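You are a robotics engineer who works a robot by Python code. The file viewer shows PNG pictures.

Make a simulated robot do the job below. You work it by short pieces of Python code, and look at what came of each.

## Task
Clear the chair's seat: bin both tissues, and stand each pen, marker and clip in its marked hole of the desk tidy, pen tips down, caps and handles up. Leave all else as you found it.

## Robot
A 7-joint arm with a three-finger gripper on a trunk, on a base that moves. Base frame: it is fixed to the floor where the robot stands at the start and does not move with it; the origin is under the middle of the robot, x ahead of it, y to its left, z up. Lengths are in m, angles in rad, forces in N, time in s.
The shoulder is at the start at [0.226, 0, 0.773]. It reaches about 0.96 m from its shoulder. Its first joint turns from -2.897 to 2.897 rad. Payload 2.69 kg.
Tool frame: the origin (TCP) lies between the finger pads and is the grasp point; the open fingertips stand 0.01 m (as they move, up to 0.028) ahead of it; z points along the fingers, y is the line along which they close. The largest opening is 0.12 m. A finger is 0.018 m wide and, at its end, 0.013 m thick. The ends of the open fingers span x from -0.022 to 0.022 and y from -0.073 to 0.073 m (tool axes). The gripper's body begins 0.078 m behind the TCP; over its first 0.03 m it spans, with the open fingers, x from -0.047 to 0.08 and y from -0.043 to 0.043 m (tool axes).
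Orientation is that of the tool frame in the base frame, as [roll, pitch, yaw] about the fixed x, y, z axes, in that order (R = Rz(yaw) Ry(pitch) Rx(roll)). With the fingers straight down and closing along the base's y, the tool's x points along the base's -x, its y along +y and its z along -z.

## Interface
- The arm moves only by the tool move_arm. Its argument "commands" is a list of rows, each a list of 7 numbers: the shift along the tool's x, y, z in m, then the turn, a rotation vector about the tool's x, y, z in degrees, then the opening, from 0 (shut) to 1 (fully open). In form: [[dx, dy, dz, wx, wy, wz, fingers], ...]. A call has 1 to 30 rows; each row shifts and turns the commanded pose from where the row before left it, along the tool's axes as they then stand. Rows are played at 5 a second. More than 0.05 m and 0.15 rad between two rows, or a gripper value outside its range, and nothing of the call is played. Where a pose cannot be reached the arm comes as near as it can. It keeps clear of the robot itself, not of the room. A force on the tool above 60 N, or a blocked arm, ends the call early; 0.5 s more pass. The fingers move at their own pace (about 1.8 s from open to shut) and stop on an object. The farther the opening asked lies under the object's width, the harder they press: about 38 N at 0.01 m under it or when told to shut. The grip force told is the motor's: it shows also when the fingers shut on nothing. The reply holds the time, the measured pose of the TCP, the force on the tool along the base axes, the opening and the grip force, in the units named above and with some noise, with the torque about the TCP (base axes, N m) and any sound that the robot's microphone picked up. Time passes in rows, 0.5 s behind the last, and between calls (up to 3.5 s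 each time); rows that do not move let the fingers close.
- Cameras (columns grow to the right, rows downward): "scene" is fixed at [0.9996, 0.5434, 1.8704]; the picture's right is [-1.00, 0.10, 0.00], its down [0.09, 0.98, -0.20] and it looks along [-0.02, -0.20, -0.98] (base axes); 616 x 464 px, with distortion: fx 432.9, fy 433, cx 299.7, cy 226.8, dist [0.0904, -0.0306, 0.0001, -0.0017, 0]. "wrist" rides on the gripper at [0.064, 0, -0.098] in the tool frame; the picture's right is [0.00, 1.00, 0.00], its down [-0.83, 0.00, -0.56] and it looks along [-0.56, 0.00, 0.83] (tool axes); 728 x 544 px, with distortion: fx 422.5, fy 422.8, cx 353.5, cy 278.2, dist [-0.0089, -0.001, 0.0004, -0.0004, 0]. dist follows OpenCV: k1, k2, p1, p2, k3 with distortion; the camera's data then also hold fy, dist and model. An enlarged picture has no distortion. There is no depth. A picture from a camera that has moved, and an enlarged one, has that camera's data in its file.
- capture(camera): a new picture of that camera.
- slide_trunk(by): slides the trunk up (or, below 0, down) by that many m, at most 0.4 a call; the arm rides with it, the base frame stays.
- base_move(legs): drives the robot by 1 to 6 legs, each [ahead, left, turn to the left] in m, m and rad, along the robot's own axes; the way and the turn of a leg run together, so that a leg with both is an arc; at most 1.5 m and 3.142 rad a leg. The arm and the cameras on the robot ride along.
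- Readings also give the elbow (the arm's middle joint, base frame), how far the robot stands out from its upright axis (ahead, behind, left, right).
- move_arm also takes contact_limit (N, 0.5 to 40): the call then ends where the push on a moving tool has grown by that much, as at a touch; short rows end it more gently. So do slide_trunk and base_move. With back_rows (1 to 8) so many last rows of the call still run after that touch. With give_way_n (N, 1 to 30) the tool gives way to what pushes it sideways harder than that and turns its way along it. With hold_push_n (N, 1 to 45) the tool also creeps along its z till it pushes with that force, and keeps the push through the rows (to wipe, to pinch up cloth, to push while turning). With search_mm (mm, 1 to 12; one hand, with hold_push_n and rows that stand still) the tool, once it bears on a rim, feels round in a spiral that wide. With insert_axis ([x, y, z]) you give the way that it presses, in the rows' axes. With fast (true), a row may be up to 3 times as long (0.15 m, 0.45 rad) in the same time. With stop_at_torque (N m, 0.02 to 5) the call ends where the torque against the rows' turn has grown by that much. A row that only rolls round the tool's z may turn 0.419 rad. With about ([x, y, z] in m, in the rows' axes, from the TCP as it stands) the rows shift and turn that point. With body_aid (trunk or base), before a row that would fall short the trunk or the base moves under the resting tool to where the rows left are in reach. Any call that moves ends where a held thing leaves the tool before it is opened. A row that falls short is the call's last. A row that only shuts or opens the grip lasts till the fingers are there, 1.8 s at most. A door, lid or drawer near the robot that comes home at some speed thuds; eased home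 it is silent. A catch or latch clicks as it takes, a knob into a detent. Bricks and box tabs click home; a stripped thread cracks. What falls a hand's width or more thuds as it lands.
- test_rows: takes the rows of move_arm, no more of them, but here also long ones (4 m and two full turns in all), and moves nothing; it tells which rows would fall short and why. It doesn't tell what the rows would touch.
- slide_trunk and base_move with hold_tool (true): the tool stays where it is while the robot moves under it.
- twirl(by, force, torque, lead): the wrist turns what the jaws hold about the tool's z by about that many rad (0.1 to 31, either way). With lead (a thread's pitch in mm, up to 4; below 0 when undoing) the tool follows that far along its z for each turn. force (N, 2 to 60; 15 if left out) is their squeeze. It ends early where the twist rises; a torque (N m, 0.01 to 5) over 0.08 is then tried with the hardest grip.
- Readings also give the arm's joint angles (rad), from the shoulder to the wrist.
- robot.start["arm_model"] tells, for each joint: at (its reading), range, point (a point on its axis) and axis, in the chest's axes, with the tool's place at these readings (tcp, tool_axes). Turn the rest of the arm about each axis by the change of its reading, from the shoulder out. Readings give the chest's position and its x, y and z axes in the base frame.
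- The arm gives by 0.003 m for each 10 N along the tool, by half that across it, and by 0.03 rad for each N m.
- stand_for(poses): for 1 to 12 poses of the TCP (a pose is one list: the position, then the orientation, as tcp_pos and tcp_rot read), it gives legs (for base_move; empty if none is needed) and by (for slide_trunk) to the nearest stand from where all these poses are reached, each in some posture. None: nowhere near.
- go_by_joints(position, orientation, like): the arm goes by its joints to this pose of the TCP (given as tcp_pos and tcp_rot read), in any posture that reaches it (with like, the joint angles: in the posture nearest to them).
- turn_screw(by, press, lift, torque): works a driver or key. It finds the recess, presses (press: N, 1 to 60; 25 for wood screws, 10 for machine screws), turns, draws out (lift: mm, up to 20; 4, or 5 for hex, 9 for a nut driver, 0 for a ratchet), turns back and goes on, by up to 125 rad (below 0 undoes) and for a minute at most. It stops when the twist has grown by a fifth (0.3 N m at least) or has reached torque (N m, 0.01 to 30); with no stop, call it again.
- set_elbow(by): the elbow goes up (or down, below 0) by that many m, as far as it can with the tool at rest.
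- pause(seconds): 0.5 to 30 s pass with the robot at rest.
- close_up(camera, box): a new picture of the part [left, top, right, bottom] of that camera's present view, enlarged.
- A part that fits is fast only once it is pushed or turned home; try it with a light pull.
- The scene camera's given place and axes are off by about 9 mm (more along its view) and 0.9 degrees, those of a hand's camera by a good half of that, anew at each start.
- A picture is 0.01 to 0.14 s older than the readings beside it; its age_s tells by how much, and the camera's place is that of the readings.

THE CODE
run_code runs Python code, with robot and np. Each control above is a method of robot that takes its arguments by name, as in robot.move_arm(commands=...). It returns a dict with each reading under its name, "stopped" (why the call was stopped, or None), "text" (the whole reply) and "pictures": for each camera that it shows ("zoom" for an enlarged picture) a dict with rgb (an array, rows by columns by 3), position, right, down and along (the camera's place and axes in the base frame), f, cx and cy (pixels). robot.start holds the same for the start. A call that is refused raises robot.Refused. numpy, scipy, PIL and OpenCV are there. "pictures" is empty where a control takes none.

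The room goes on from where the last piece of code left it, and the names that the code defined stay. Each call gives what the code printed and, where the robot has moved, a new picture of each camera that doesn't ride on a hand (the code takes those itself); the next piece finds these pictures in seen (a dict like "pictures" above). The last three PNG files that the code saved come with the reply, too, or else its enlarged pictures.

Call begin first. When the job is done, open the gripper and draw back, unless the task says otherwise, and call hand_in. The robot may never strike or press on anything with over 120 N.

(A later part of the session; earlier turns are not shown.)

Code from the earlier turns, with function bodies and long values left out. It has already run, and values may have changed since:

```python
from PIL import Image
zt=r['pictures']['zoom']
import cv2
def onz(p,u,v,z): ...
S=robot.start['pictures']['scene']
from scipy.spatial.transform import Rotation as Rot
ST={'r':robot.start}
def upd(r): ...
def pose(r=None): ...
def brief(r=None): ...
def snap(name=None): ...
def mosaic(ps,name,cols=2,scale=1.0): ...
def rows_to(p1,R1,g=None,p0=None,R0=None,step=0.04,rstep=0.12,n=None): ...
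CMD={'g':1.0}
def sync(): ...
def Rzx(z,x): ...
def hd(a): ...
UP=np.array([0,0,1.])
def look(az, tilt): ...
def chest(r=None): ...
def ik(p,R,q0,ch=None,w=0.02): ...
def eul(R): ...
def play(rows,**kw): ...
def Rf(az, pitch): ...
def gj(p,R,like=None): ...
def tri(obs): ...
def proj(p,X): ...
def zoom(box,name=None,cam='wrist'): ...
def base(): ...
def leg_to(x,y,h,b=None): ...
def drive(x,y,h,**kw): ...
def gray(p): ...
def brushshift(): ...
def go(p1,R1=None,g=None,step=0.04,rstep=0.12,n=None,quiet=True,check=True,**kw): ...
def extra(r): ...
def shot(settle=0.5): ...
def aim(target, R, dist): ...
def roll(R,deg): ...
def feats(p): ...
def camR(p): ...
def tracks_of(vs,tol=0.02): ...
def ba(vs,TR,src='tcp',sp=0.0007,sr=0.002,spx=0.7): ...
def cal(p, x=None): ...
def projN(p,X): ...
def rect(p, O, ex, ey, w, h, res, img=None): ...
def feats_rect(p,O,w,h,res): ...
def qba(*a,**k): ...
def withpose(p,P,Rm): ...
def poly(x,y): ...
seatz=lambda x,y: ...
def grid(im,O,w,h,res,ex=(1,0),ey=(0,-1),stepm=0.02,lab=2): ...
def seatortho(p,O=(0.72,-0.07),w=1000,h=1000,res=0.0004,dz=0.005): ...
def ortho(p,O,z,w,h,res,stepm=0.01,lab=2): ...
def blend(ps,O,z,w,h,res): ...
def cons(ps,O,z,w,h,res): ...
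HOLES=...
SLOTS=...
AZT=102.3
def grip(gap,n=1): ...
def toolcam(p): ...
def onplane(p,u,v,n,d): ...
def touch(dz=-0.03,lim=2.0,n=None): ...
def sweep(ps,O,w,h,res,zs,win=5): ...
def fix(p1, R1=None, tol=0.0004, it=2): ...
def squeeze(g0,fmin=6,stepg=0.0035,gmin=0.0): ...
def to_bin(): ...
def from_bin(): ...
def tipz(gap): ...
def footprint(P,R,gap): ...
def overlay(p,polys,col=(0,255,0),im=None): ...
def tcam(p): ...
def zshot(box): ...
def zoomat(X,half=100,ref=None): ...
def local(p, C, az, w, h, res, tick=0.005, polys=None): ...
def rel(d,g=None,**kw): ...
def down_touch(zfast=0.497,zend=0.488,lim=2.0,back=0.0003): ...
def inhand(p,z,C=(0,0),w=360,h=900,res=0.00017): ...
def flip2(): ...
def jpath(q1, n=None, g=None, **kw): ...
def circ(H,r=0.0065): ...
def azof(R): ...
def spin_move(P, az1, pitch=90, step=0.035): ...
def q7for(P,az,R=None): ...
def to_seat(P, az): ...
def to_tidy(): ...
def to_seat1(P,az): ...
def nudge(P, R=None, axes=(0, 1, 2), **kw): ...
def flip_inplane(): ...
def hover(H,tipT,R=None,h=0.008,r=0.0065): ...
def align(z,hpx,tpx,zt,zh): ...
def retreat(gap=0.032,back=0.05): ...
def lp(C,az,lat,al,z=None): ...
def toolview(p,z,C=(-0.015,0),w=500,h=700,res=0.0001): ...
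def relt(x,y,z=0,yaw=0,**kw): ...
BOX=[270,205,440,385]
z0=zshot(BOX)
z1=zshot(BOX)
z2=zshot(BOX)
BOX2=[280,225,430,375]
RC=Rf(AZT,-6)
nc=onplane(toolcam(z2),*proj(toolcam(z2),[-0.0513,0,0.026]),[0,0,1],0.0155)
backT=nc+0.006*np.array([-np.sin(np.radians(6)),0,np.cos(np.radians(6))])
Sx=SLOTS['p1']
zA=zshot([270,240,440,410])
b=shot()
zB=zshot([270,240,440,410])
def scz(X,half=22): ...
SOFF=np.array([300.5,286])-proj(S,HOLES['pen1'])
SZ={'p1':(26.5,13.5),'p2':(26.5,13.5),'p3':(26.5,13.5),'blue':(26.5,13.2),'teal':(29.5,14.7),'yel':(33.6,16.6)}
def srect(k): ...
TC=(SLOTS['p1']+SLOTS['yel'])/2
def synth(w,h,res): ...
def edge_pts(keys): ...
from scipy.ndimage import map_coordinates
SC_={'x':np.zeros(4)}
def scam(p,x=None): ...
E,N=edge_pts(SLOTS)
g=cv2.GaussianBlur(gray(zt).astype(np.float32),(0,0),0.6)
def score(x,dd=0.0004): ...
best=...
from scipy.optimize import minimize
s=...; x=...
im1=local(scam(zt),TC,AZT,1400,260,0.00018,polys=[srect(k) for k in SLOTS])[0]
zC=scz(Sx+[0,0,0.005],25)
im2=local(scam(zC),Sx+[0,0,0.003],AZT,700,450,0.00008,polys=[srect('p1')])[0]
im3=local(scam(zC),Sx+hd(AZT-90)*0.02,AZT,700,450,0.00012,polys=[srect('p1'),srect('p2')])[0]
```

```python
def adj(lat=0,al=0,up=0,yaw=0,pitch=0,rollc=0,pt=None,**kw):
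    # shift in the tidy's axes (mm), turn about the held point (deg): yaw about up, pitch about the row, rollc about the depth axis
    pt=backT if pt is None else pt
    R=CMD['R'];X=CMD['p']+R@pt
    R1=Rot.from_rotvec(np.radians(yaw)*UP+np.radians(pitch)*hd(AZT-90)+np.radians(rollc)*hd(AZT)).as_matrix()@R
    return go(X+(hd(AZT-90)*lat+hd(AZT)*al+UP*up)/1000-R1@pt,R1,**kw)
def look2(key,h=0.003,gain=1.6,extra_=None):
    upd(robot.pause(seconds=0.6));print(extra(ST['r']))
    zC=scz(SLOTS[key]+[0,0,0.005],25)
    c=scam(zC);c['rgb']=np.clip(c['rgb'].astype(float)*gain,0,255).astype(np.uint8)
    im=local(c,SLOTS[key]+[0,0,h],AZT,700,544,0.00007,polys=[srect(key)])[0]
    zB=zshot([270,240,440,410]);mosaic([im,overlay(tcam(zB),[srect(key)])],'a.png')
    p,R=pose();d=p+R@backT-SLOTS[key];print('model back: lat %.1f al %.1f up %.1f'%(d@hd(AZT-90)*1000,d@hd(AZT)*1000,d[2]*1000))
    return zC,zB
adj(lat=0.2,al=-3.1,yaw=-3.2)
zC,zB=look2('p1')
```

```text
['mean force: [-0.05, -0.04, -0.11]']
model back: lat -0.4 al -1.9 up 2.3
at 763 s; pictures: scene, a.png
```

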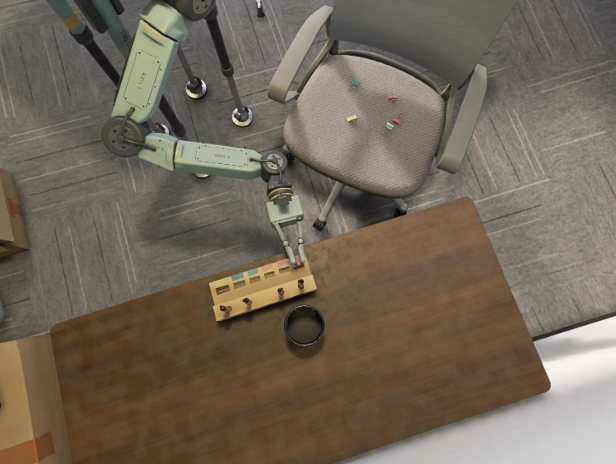

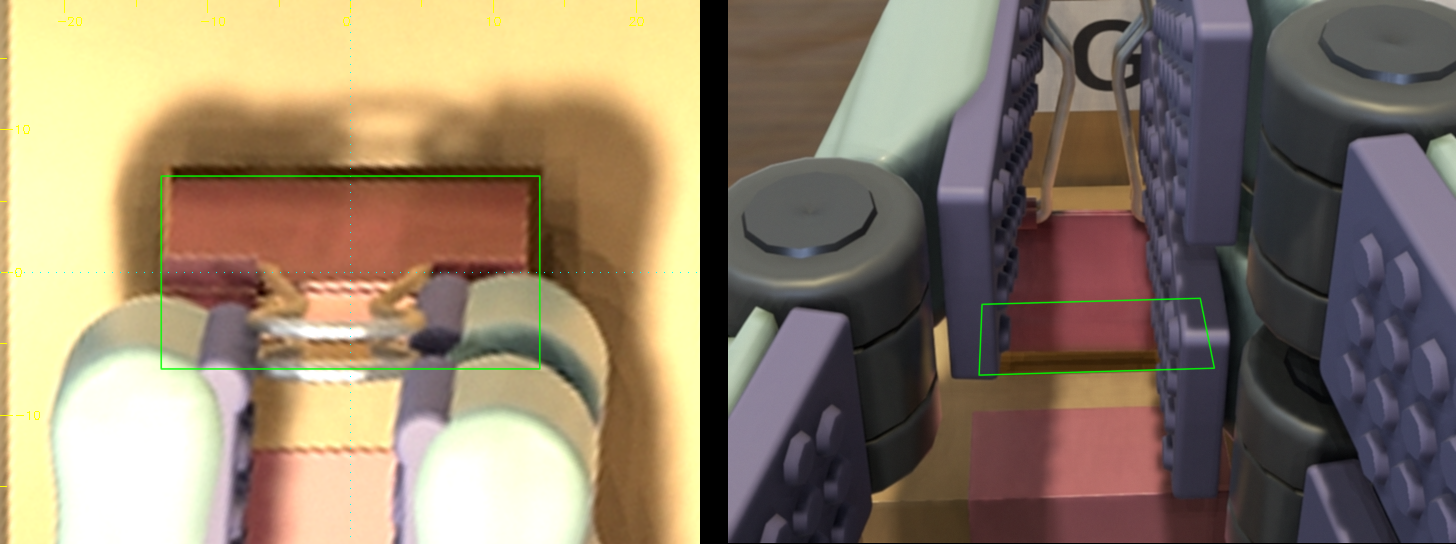

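```python
adj(al=-0.4,up=-6,step=0.0008,contact_limit=1.6)
zC,zB=look2('p1',h=0.0)
```

```text
['mean force: [-0.37, 0.1, 0.07]']
model back: lat -0.9 al -1.8 up -3.5
at 765 s; pictures: scene, a.png
```

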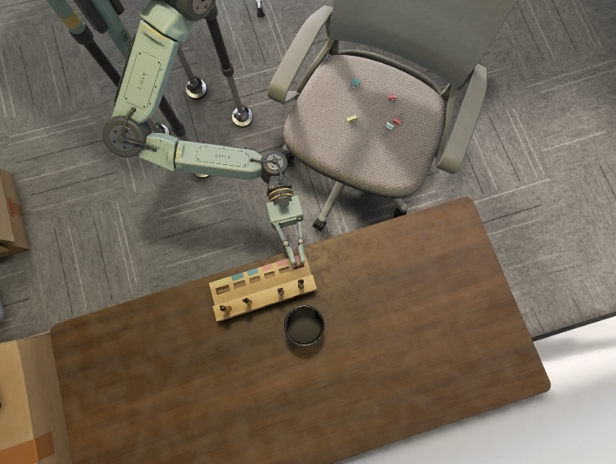

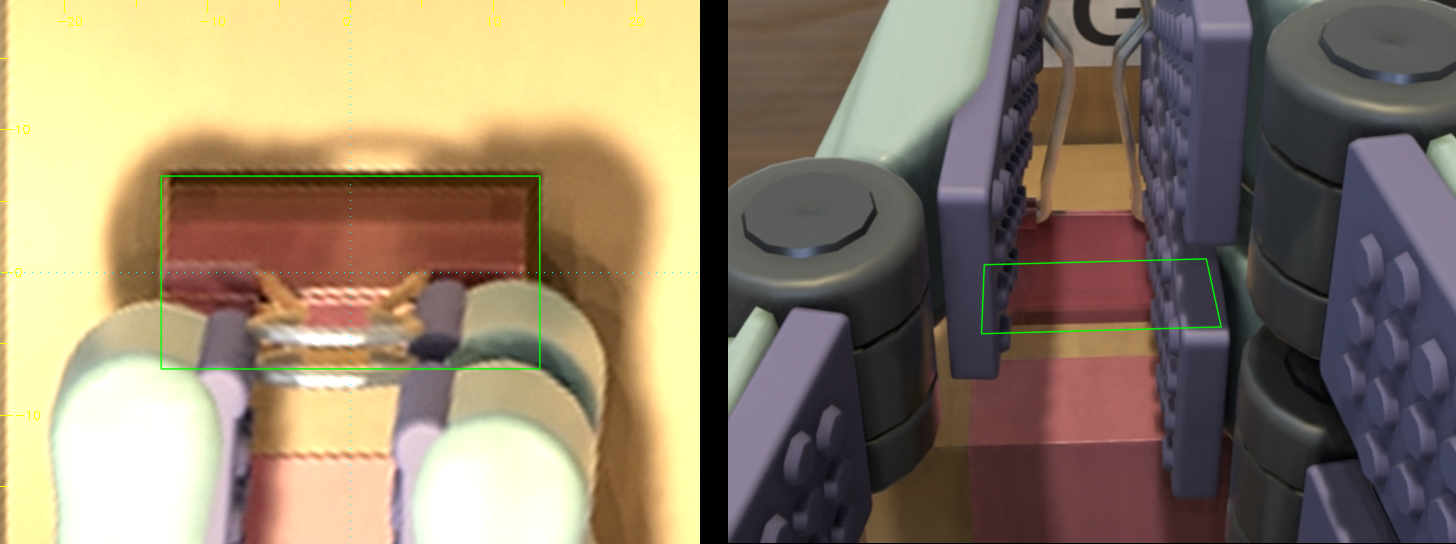

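```python
adj(up=-7.0,step=0.0008,contact_limit=1.6)
zC,zB=look2('p1',h=0.0)
im0=np.array(Image.open('a.png'))
grip(0.02,n=3);b=shot(0.8);zr=zshot([270,240,440,410])
rel(-hd(AZT)*0.03+UP*0.004,step=0.006);rel(-hd(AZT)*0.03+UP*0.04)
c=shot();zc=zoomat(Sx+[0,0,0.012],80)
mosaic([zr,zc],'b.png')
```

```text
['mean force: [0.03, -0.07, 1.98]']
model back: lat -1.4 al -2.1 up -9.6
gap 0.0202 gf 0.1 F [0.5, -0.7, 0.0] None ['mean force: [0.03, -0.14, 0.46]']
at 773 s; pictures: scene, a.png, b.png
```

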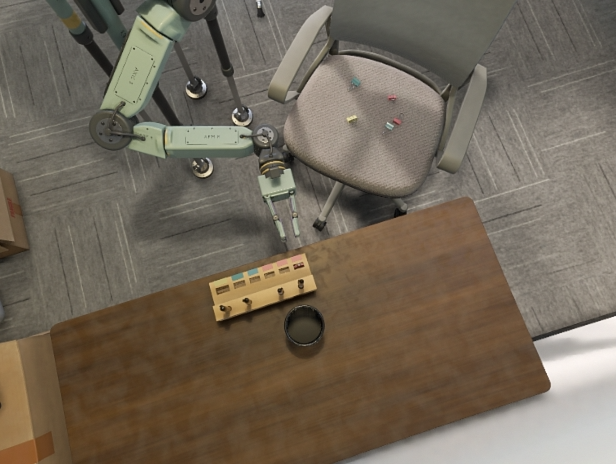

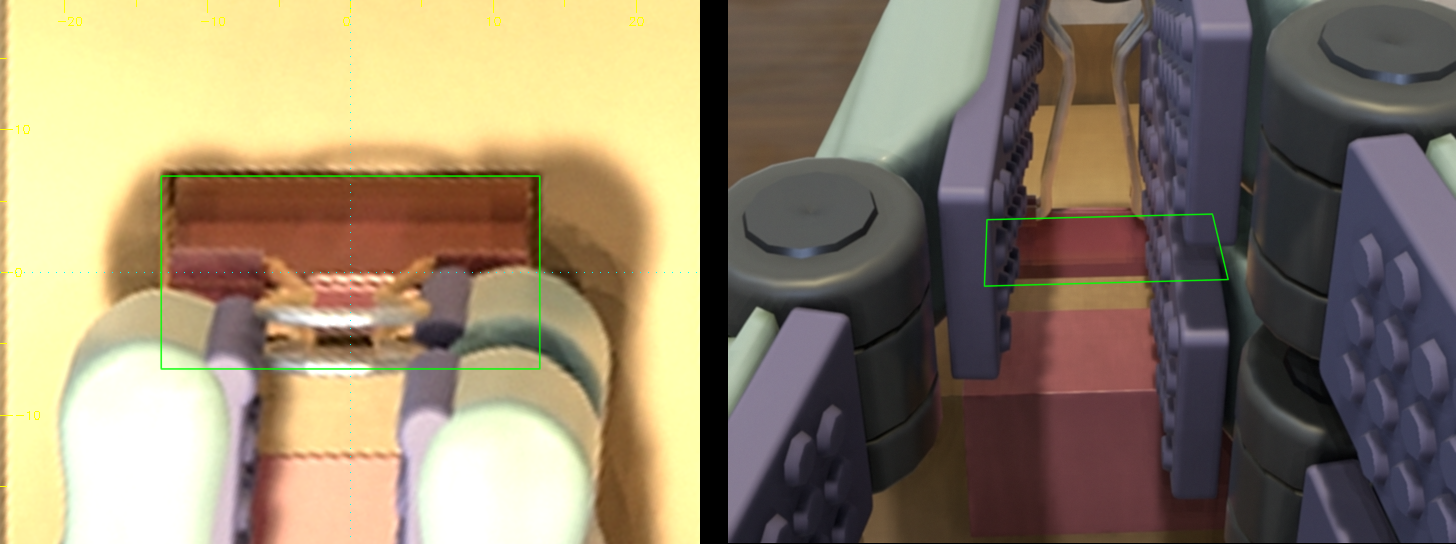

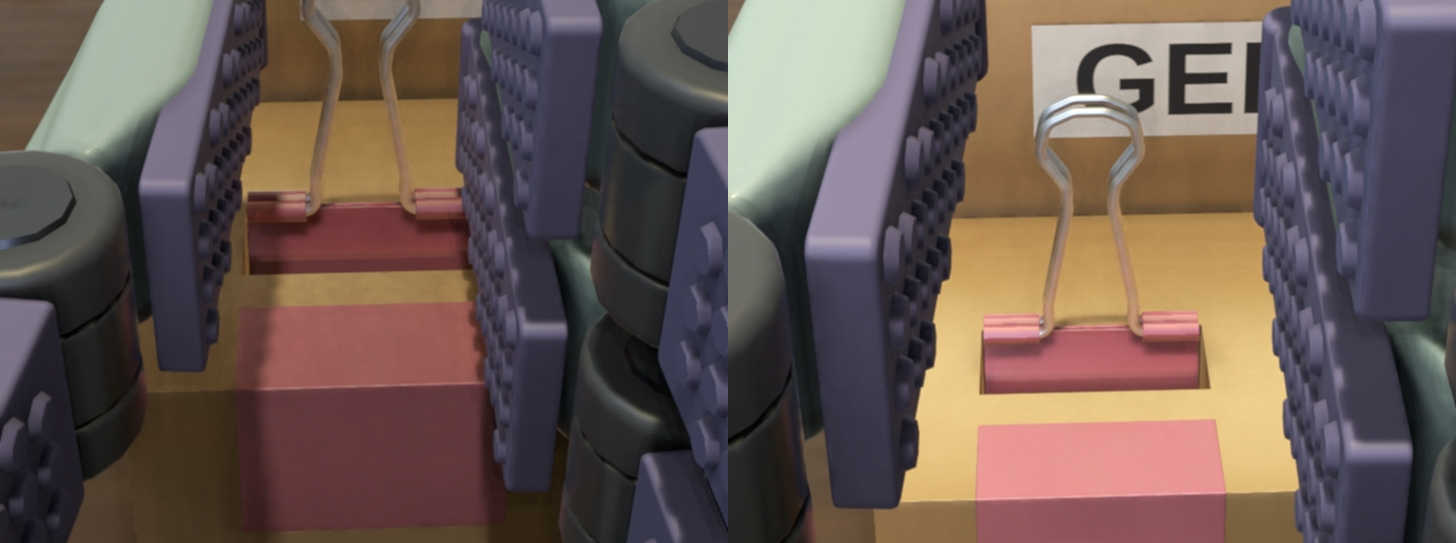

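```python
def clip_hover(loop,az,gap=0.022,fam=2):
    Pg=np.r_[np.array(loop)+hd(az)[:2]*0.0055,0.503]
    grip(gap)
    (to_seat if fam==2 else to_seat1)([Pg[0],Pg[1],0.54],az)
    go(Pg,Rf(az,90),step=0.012);return clip_look()
def clip_look(zloop=0.466):
    a=shot();zz=zshot([265,185,445,370])
    mosaic([toolview(zz,zz['tcp'][2]-zloop,C=(-0.022,0)),a['rgb']],'a.png');brief();return zz
zz=clip_hover([0.656,-0.0485],51.3)
```

```text
gap 0.0215 gf 0.1 F [-0.3, -0.5, 0.2] None ['mean force: [0.09, 0.34, -0.05]']
q [ 0.2744  1.3493 -1.9738  1.3799  1.4127 -1.1404 -0.4111] az 51.3
t 783.5 pos [0.6579, -0.045, 0.5418] rot [3.136, 0.002, 0.897] F [1.4, -0.4, 0.7] gap 0.0222 gf 0.1 q [0.295, 1.288, -1.902, 1.374, 1.346, -1.203, -0.431] stopped None
[0.9683, 0.0787, 0.9156]
t 785.2 pos [0.6586, -0.0438, 0.5043] rot [3.138, 0.003, 0.897] F [-0.4, -0.2, 0.1] gap 0.0222 gf 0.2 q [0.269, 1.239, -1.934, 1.297, 1.328, -1.145, -0.457] stopped None
at 785 s; pictures: scene, a.png
```

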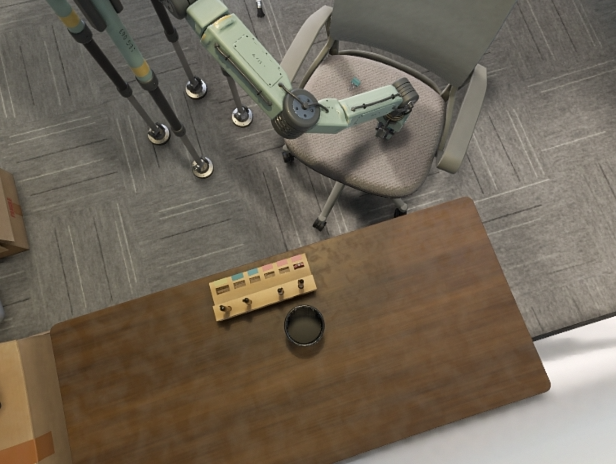

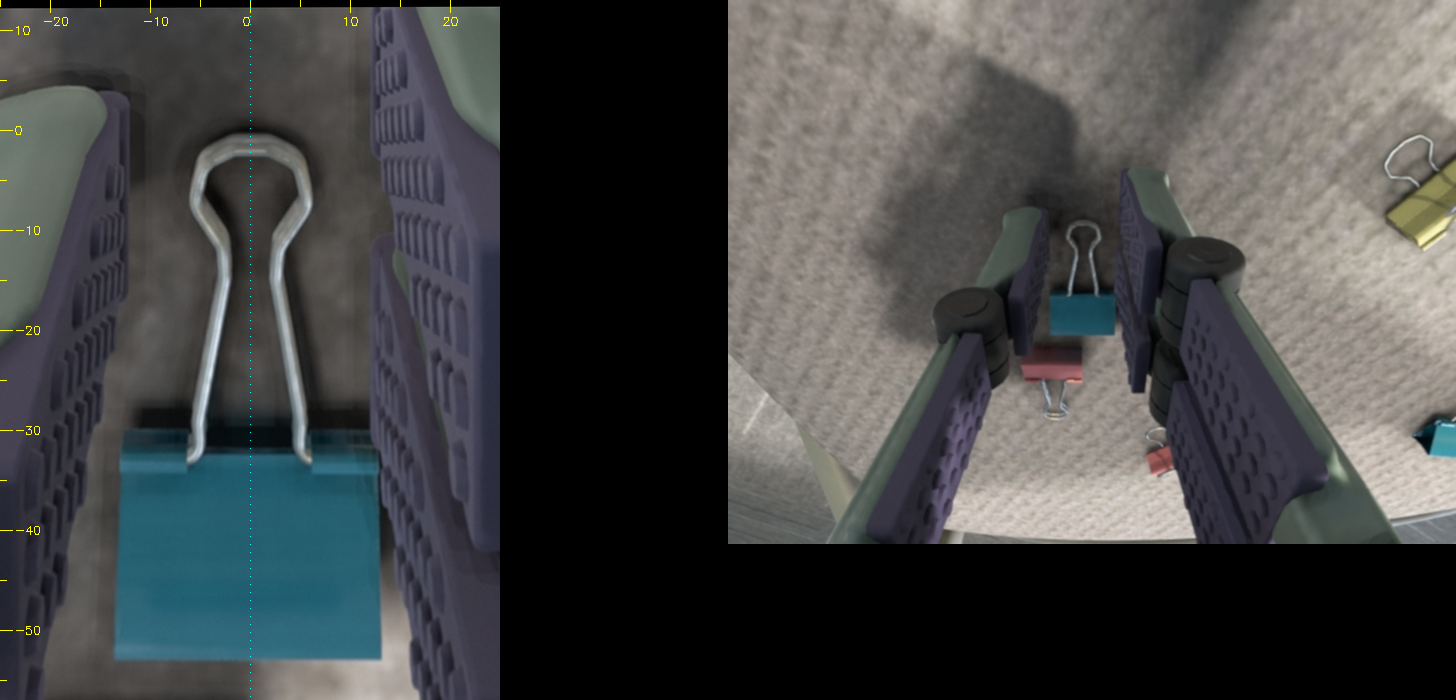

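```python
def clip_pick(dx,dy,yaw=0,gcmd=0.0075,pre=0.015):
    relt(dx,dy,4,yaw)
    if not down_touch(back=0): return
    rel([0,0,-0.0008],check=False);print(extra(upd(robot.pause(seconds=0.6))))
    z0=zshot(BOX)
    rel([0,0,0],g=pre/0.12,n=2);grip(gcmd,n=3)
    z1=zshot(BOX)
    rel([0,0,0.012],step=0.003);upd(robot.pause(seconds=0.5));brief()
    z2=zshot(BOX)
    mosaic([toolview(p,0.026,C=(-0.025,0),w=450) for p in (z0,z1,z2)],'a.png',cols=3);return z2
z2=clip_pick(-1.5,0.1,0.3)
```

```text
touch [0.6577, -0.0461, 0.4919] ['mean force: [-0.25, -0.19, -0.07]']
['mean force: [0.43, -0.2, 1.96]']
['mean force: [-0.26, 0.06, 1.99]']
gap 0.0114 gf 9.5 F [-0.3, -0.1, 0.8] None ['mean force: [0.02, 0.06, 0.51]']
t 793.8 pos [0.657, -0.0449, 0.5047] rot [3.14, 0.002, 0.887] F [0.4, -0.4, 0.7] gap 0.0114 gf 8.8 q [0.265, 1.232, -1.925, 1.293, 1.318, -1.152, -0.445] stopped None
at 794 s; pictures: scene, a.png
```

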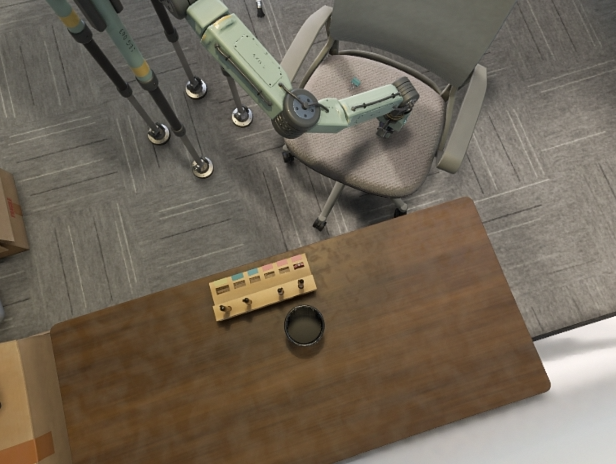

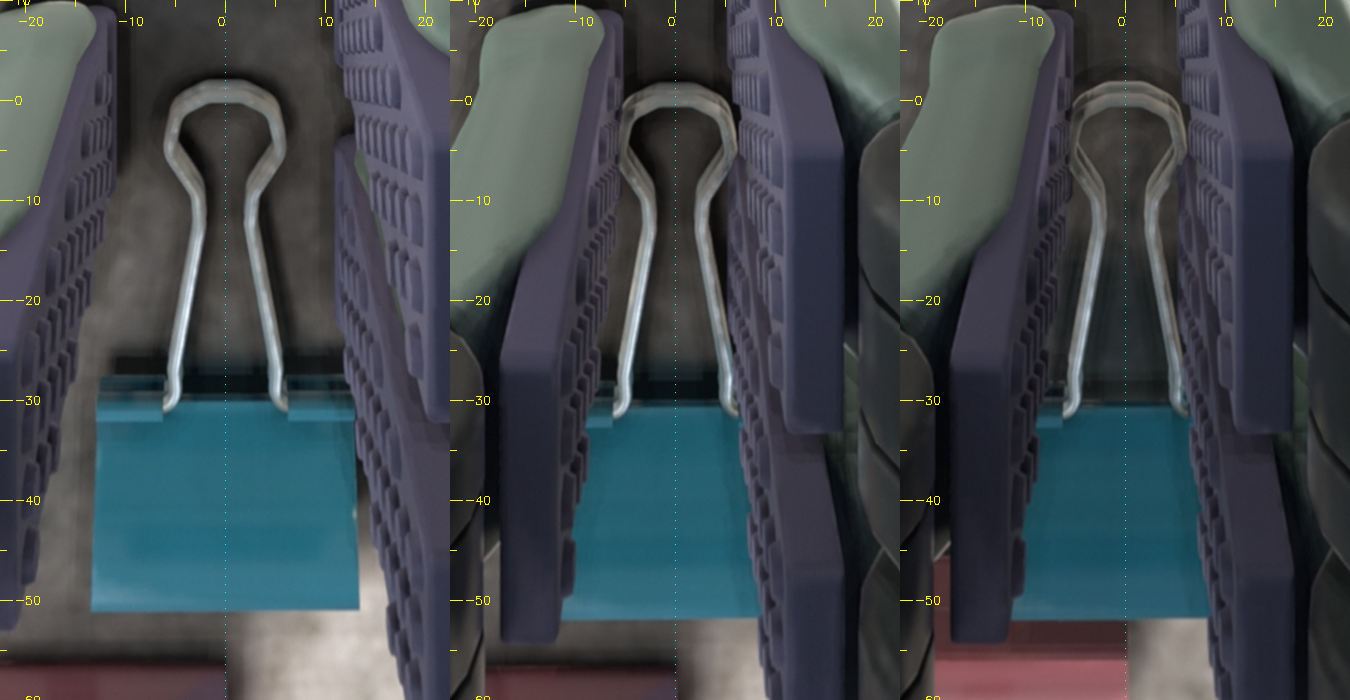

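```python
def clip_carry(key,R=None,h=0.0045):
    R=Rf(AZT-2.5,-6) if R is None else R
    Sx=SLOTS[key]
    go(Sx+[0,0,0.09]-hd(AZT)*0.02-R@backT,R,step=0.025)
    go(Sx+[0,0,0.02]-R@backT,R,step=0.012);upd(robot.pause(seconds=0.5))
    p,Rm=pose();nudge(Sx+[0,0,h]-R@backT,R,step=0.004,contact_limit=2.0)
    return look2(key)
backT=np.array([-0.0432,0,0.0232])
rel([0,0,0.05],step=0.015);to_tidy()
zC,zB=clip_carry('blue')
```

```text
t 802.3 pos [0.9991, 0.3015, 0.9712] rot [3.131, -1.22, 1.932] F [0.6, -0.8, -0.5] gap 0.0114 gf 9.8 q [1.721, 1.478, -1.44, 2.452, 0.449, -1.33, -1.838] stopped None
[1.434, 0.0697, 0.9945]
['mean force: [-0.01, -0.21, -0.29]']
model back: lat 1.1 al -0.8 up 5.8
at 809 s; pictures: scene, a.png
```

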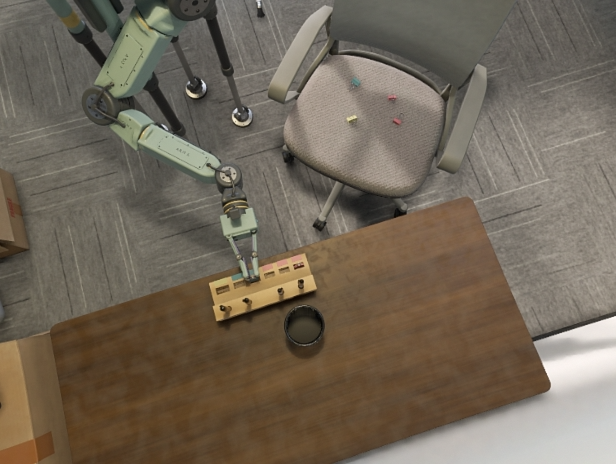

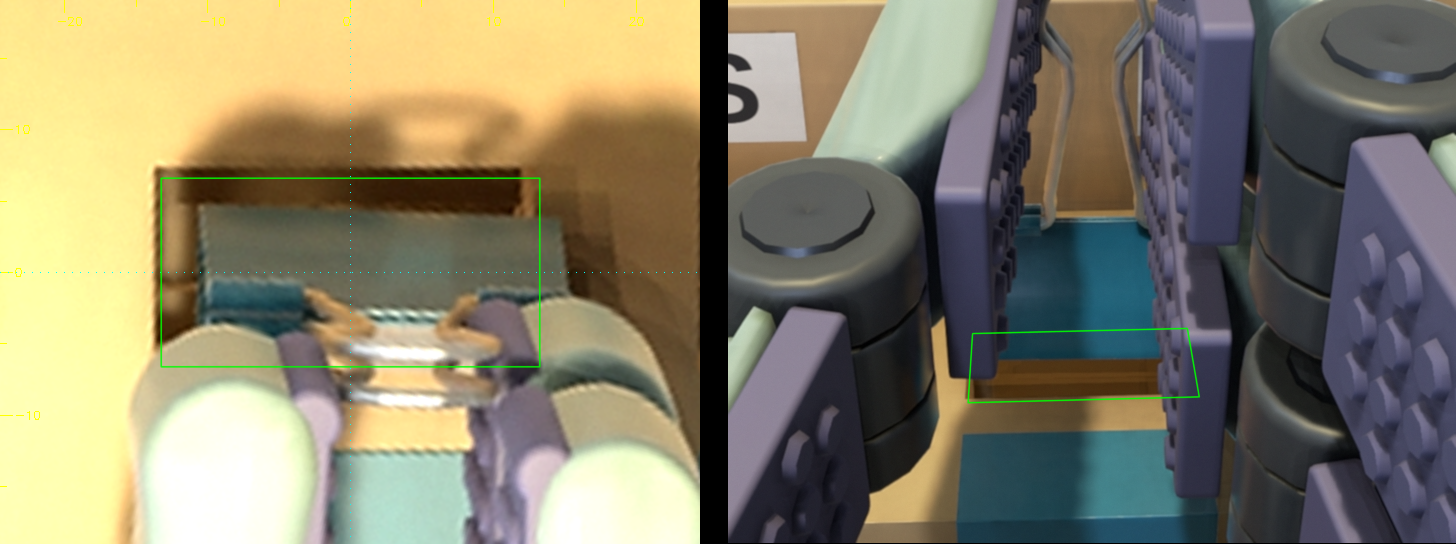

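```python
adj(lat=-2.2,al=1.7,yaw=2.4,up=-2.5,step=0.002,contact_limit=2.0)
zC,zB=look2('blue')
```

```text
t 810.0 pos [1.107, 0.4091, 0.8083] rot [0.058, -1.466, -1.416] F [0.3, 0.2, 0.2] gap 0.0114 gf 9.3 q [2.023, 0.988, -1.929, 2.016, -0.85, -0.777, -1.431] stopped None
  err [-0.0001  0.004   0.0013] [ 0.0027 -0.0034 -0.0006] elbow [1.438, -0.0431, 0.8158]
['mean force: [0.21, 0.08, 0.03]']
model back: lat -0.6 al 2.4 up 2.3
at 811 s; pictures: scene, a.png
```

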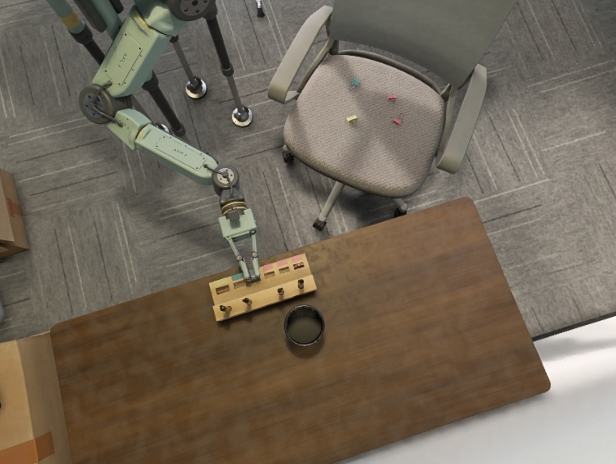

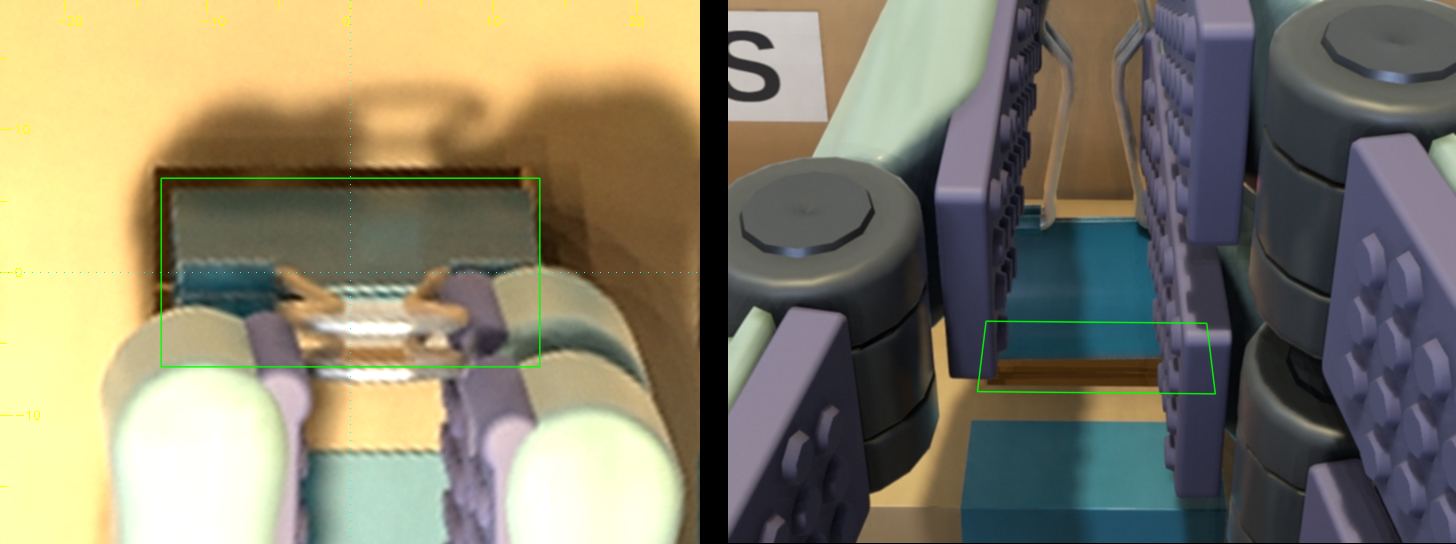

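```python
adj(lat=-0.2,al=0.1,up=-6.5,step=0.0008,contact_limit=1.6)
zC,zB=look2('blue',h=0.0)
```

```text
['mean force: [0.05, 0.05, 0.17]']
model back: lat -1.5 al 1.0 up -4.5
at 813 s; pictures: scene, a.png
```

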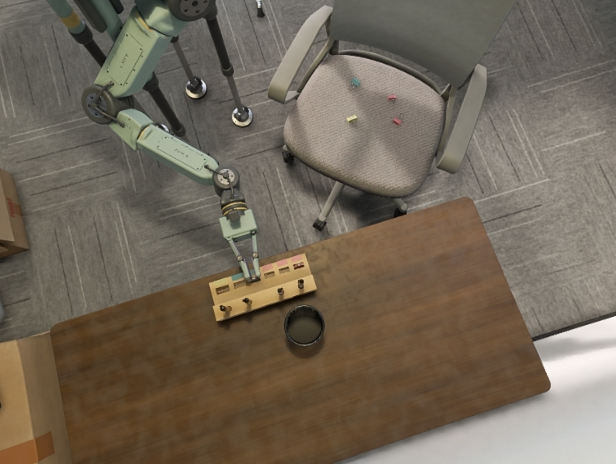

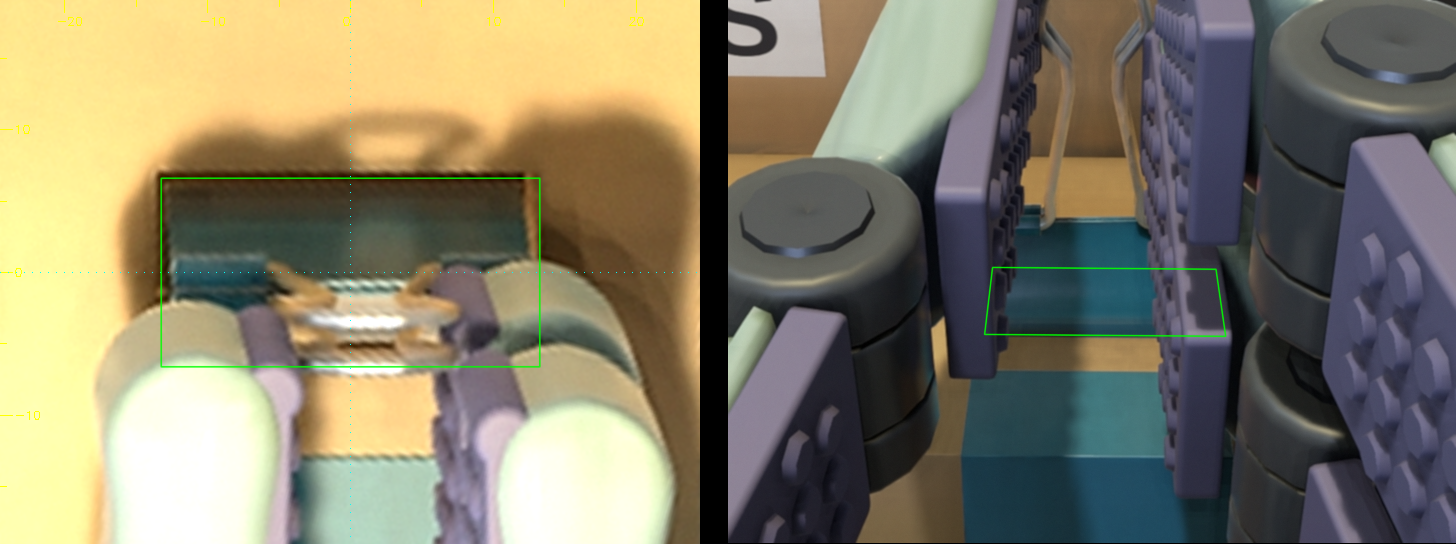

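```python
def clip_finish(key,up=-7.5,gap=0.02):
    adj(up=up,step=0.0008,contact_limit=1.6)
    zC,zB=look2(key,h=0.0)
    grip(gap,n=3);b=shot(0.8);zr=zshot([270,240,440,410])
    rel(-hd(AZT)*0.03+UP*0.004,step=0.006);rel(-hd(AZT)*0.03+UP*0.04)
    c=shot();zc=zoomat(SLOTS[key]+[0,0,0.012],80)
    mosaic([zr,zc],'a.png')
clip_finish('blue')
```

```text
['mean force: [0.26, 0.03, 0.73]']
model back: lat -2.8 al 0.3 up -10.6
gap 0.0201 gf 0.0 F [-0.1, 0.1, 1.1] None ['mean force: [-0.05, 0.11, 0.45]']
at 821 s; pictures: scene, a.png
```

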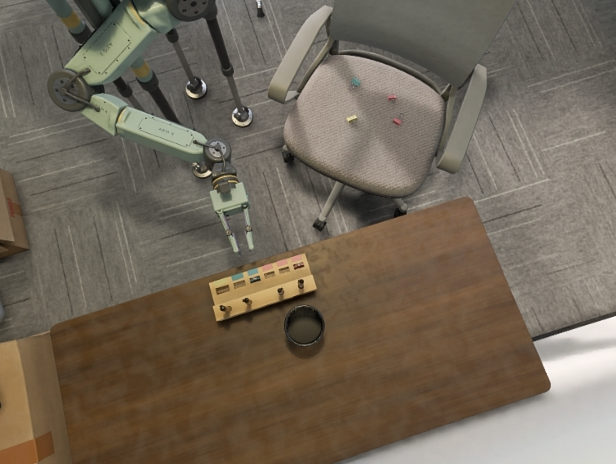

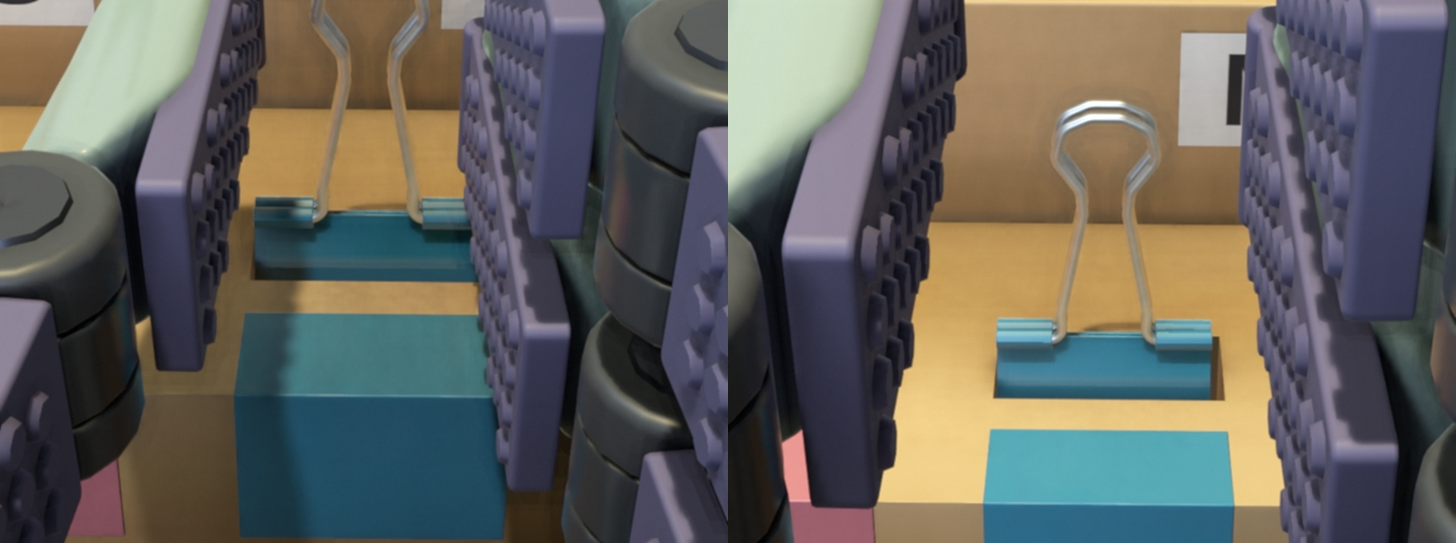

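```python
zz=clip_hover([0.7564,-0.2215],47.4,gap=0.023)
```

```text
gap 0.0223 gf 0.0 F [-0.5, -0.1, -0.2] None ['mean force: [0.04, 0.17, -0.23]']
t 827.3 pos [0.9209, 0.1619, 0.9337] rot [3.141, -0.003, 2.36] F [-0.4, -0.5, -0.2] gap 0.0223 gf 0.1 q [1.255, 1.868, -1.384, 1.944, 1.911, -1.627, -2.335] stopped None
  err [0.0009 0.0019 0.0037] [0.0025 0.0017 0.0038] elbow [1.2808, 0.1361, 1.137]
q [ 0.1968  1.3223 -2.0502  1.837   1.1796 -1.1953  0.2476] az 47.4
t 830.2 pos [0.7805, -0.0179, 0.7435] rot [-3.138, -0.002, 0.827] F [-0.5, 0.3, 0.1] gap 0.0223 gf 0.0 q [0.667, 1.822, -1.855, 2.025, 1.677, -1.211, -0.223] stopped None
  err [0.0005 0.0021 0.0035] [ 0.0039  0.0013 -0.0003] elbow [1.0812, 0.1451, 1.103]
t 832.7 pos [0.7603, -0.2168, 0.5435] rot [-3.14, -0.004, 0.829] F [-0.2, 0.0, 0.9] gap 0.0223 gf 0.0 q [0.14, 1.436, -2.131, 1.848, 1.255, -1.084, 0.297] stopped None
[0.9272, 0.0483, 0.9586]
t 834.3 pos [0.7607, -0.2166, 0.5067] rot [-3.14, -0.002, 0.829] F [-0.6, -1.2, -0.3] gap 0.0223 gf 0.1 q [0.119, 1.386, -2.175, 1.782, 1.216, -1.038, 0.29] stopped None
at 834 s; pictures: scene, a.png
```

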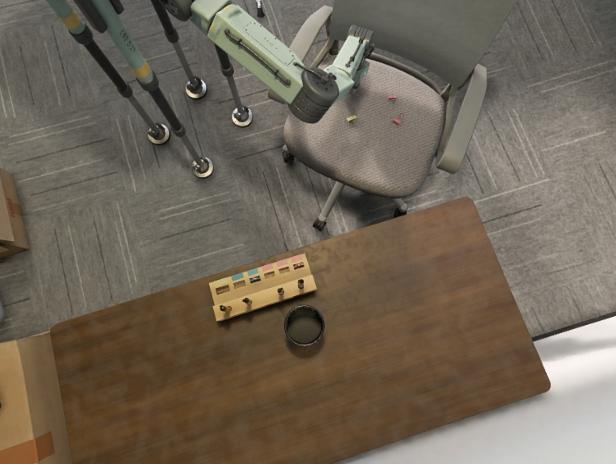

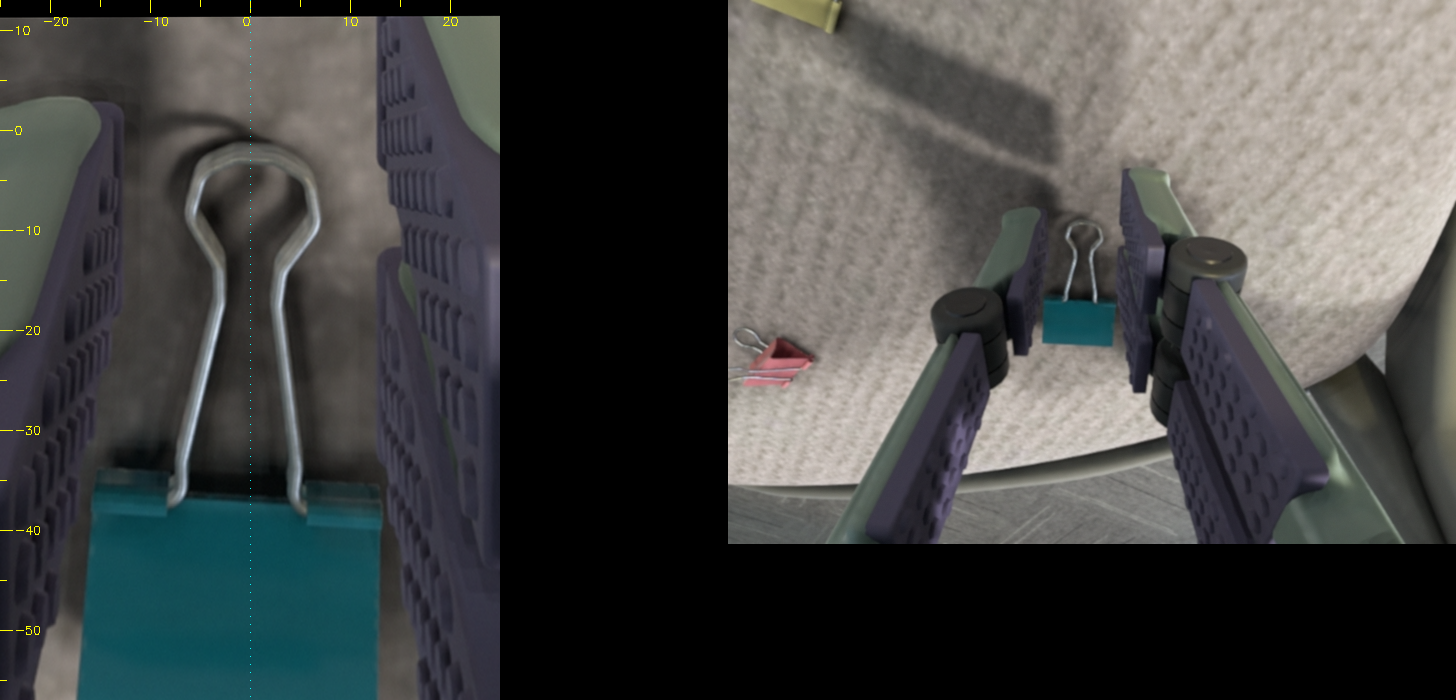

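```python
BOX=[265,205,445,395]
z2=clip_pick(-2.5,0.6,3.1,gcmd=0.0087,pre=0.0165)
```

```text
t 835.3 pos [0.7586, -0.2181, 0.4983] rot [-3.141, 0.0, 0.777] F [0.2, 0.2, -0.3] gap 0.0223 gf 0.1 q [0.113, 1.361, -2.175, 1.759, 1.203, -1.04, 0.335] stopped None
  err [-0.0003  0.0016  0.0042] [0.0004 0.0004 0.0038] elbow [0.9254, 0.0365, 0.9278]
touch [0.7589, -0.219, 0.4928] ['mean force: [0.19, 0.1, 0.29]']
['mean force: [0.2, -0.41, 2.46]']
['mean force: [0.15, 0.24, 2.02]']
gap 0.0128 gf 10.5 F [0.9, -0.4, -0.4] None ['mean force: [0.05, 0.09, 0.33]']
t 842.9 pos [0.7593, -0.2189, 0.5038] rot [3.141, 0.0, 0.777] F [0.4, 0.8, 0.9] gap 0.0128 gf 10.6 q [0.119, 1.363, -2.164, 1.768, 1.208, -1.052, 0.333] stopped None
at 843 s; pictures: scene, a.png
```

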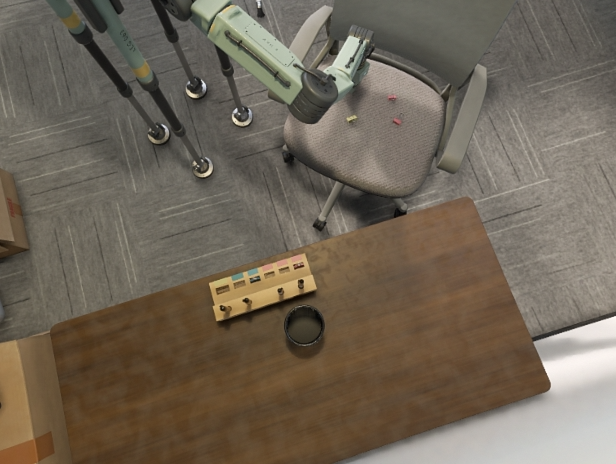

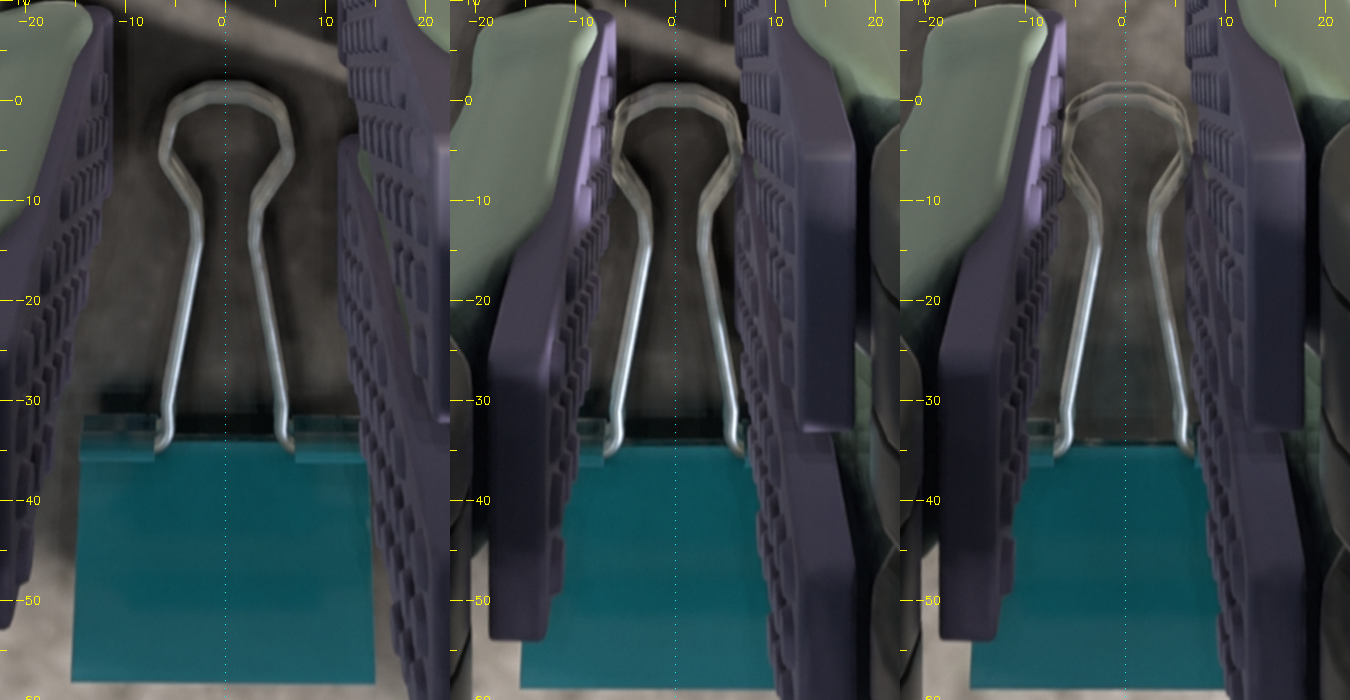

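```python
backT=np.array([-0.0487,-0.0003,0.0218])
rel([0,0,0.05],step=0.015);rel([0,0.05,0.04]);to_tidy()
zC,zB=clip_carry('teal',R=Rf(AZT,-6))
```

```text
t 853.1 pos [1.0014, 0.2991, 0.9685] rot [-3.138, -1.222, 1.913] F [-0.4, -0.3, 0.5] gap 0.0128 gf 10.8 q [1.745, 1.656, -1.504, 2.463, 0.464, -1.255, -1.66] stopped None
[1.4355, 0.062, 1.0575]
['mean force: [0.31, 0.69, -0.65]']
model back: lat -1.5 al -0.2 up 4.8
at 859 s; pictures: scene, a.png
```

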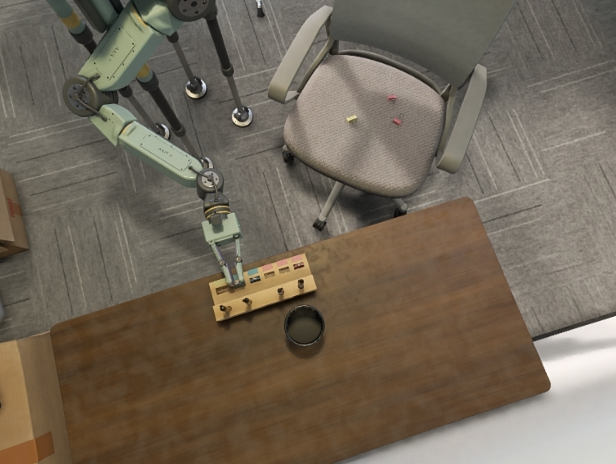

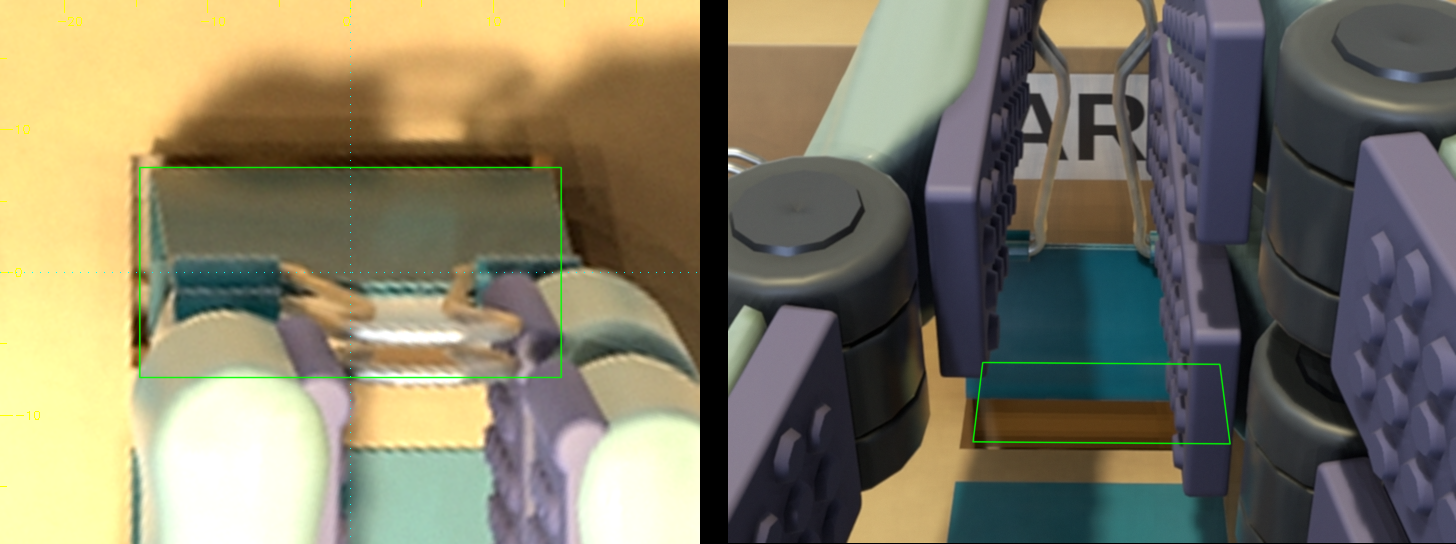

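```python
adj(lat=0.2,al=-0.35,up=-3,step=0.001,contact_limit=1.6)
if not ST['r']['stopped']: adj(up=-6,step=0.0008,contact_limit=1.6)
zC,zB=look2('teal',h=0.0)
```

```text
['mean force: [0.15, 0.25, 0.26]']
model back: lat -0.9 al 0.1 up -4.0
at 863 s; pictures: scene, a.png
```

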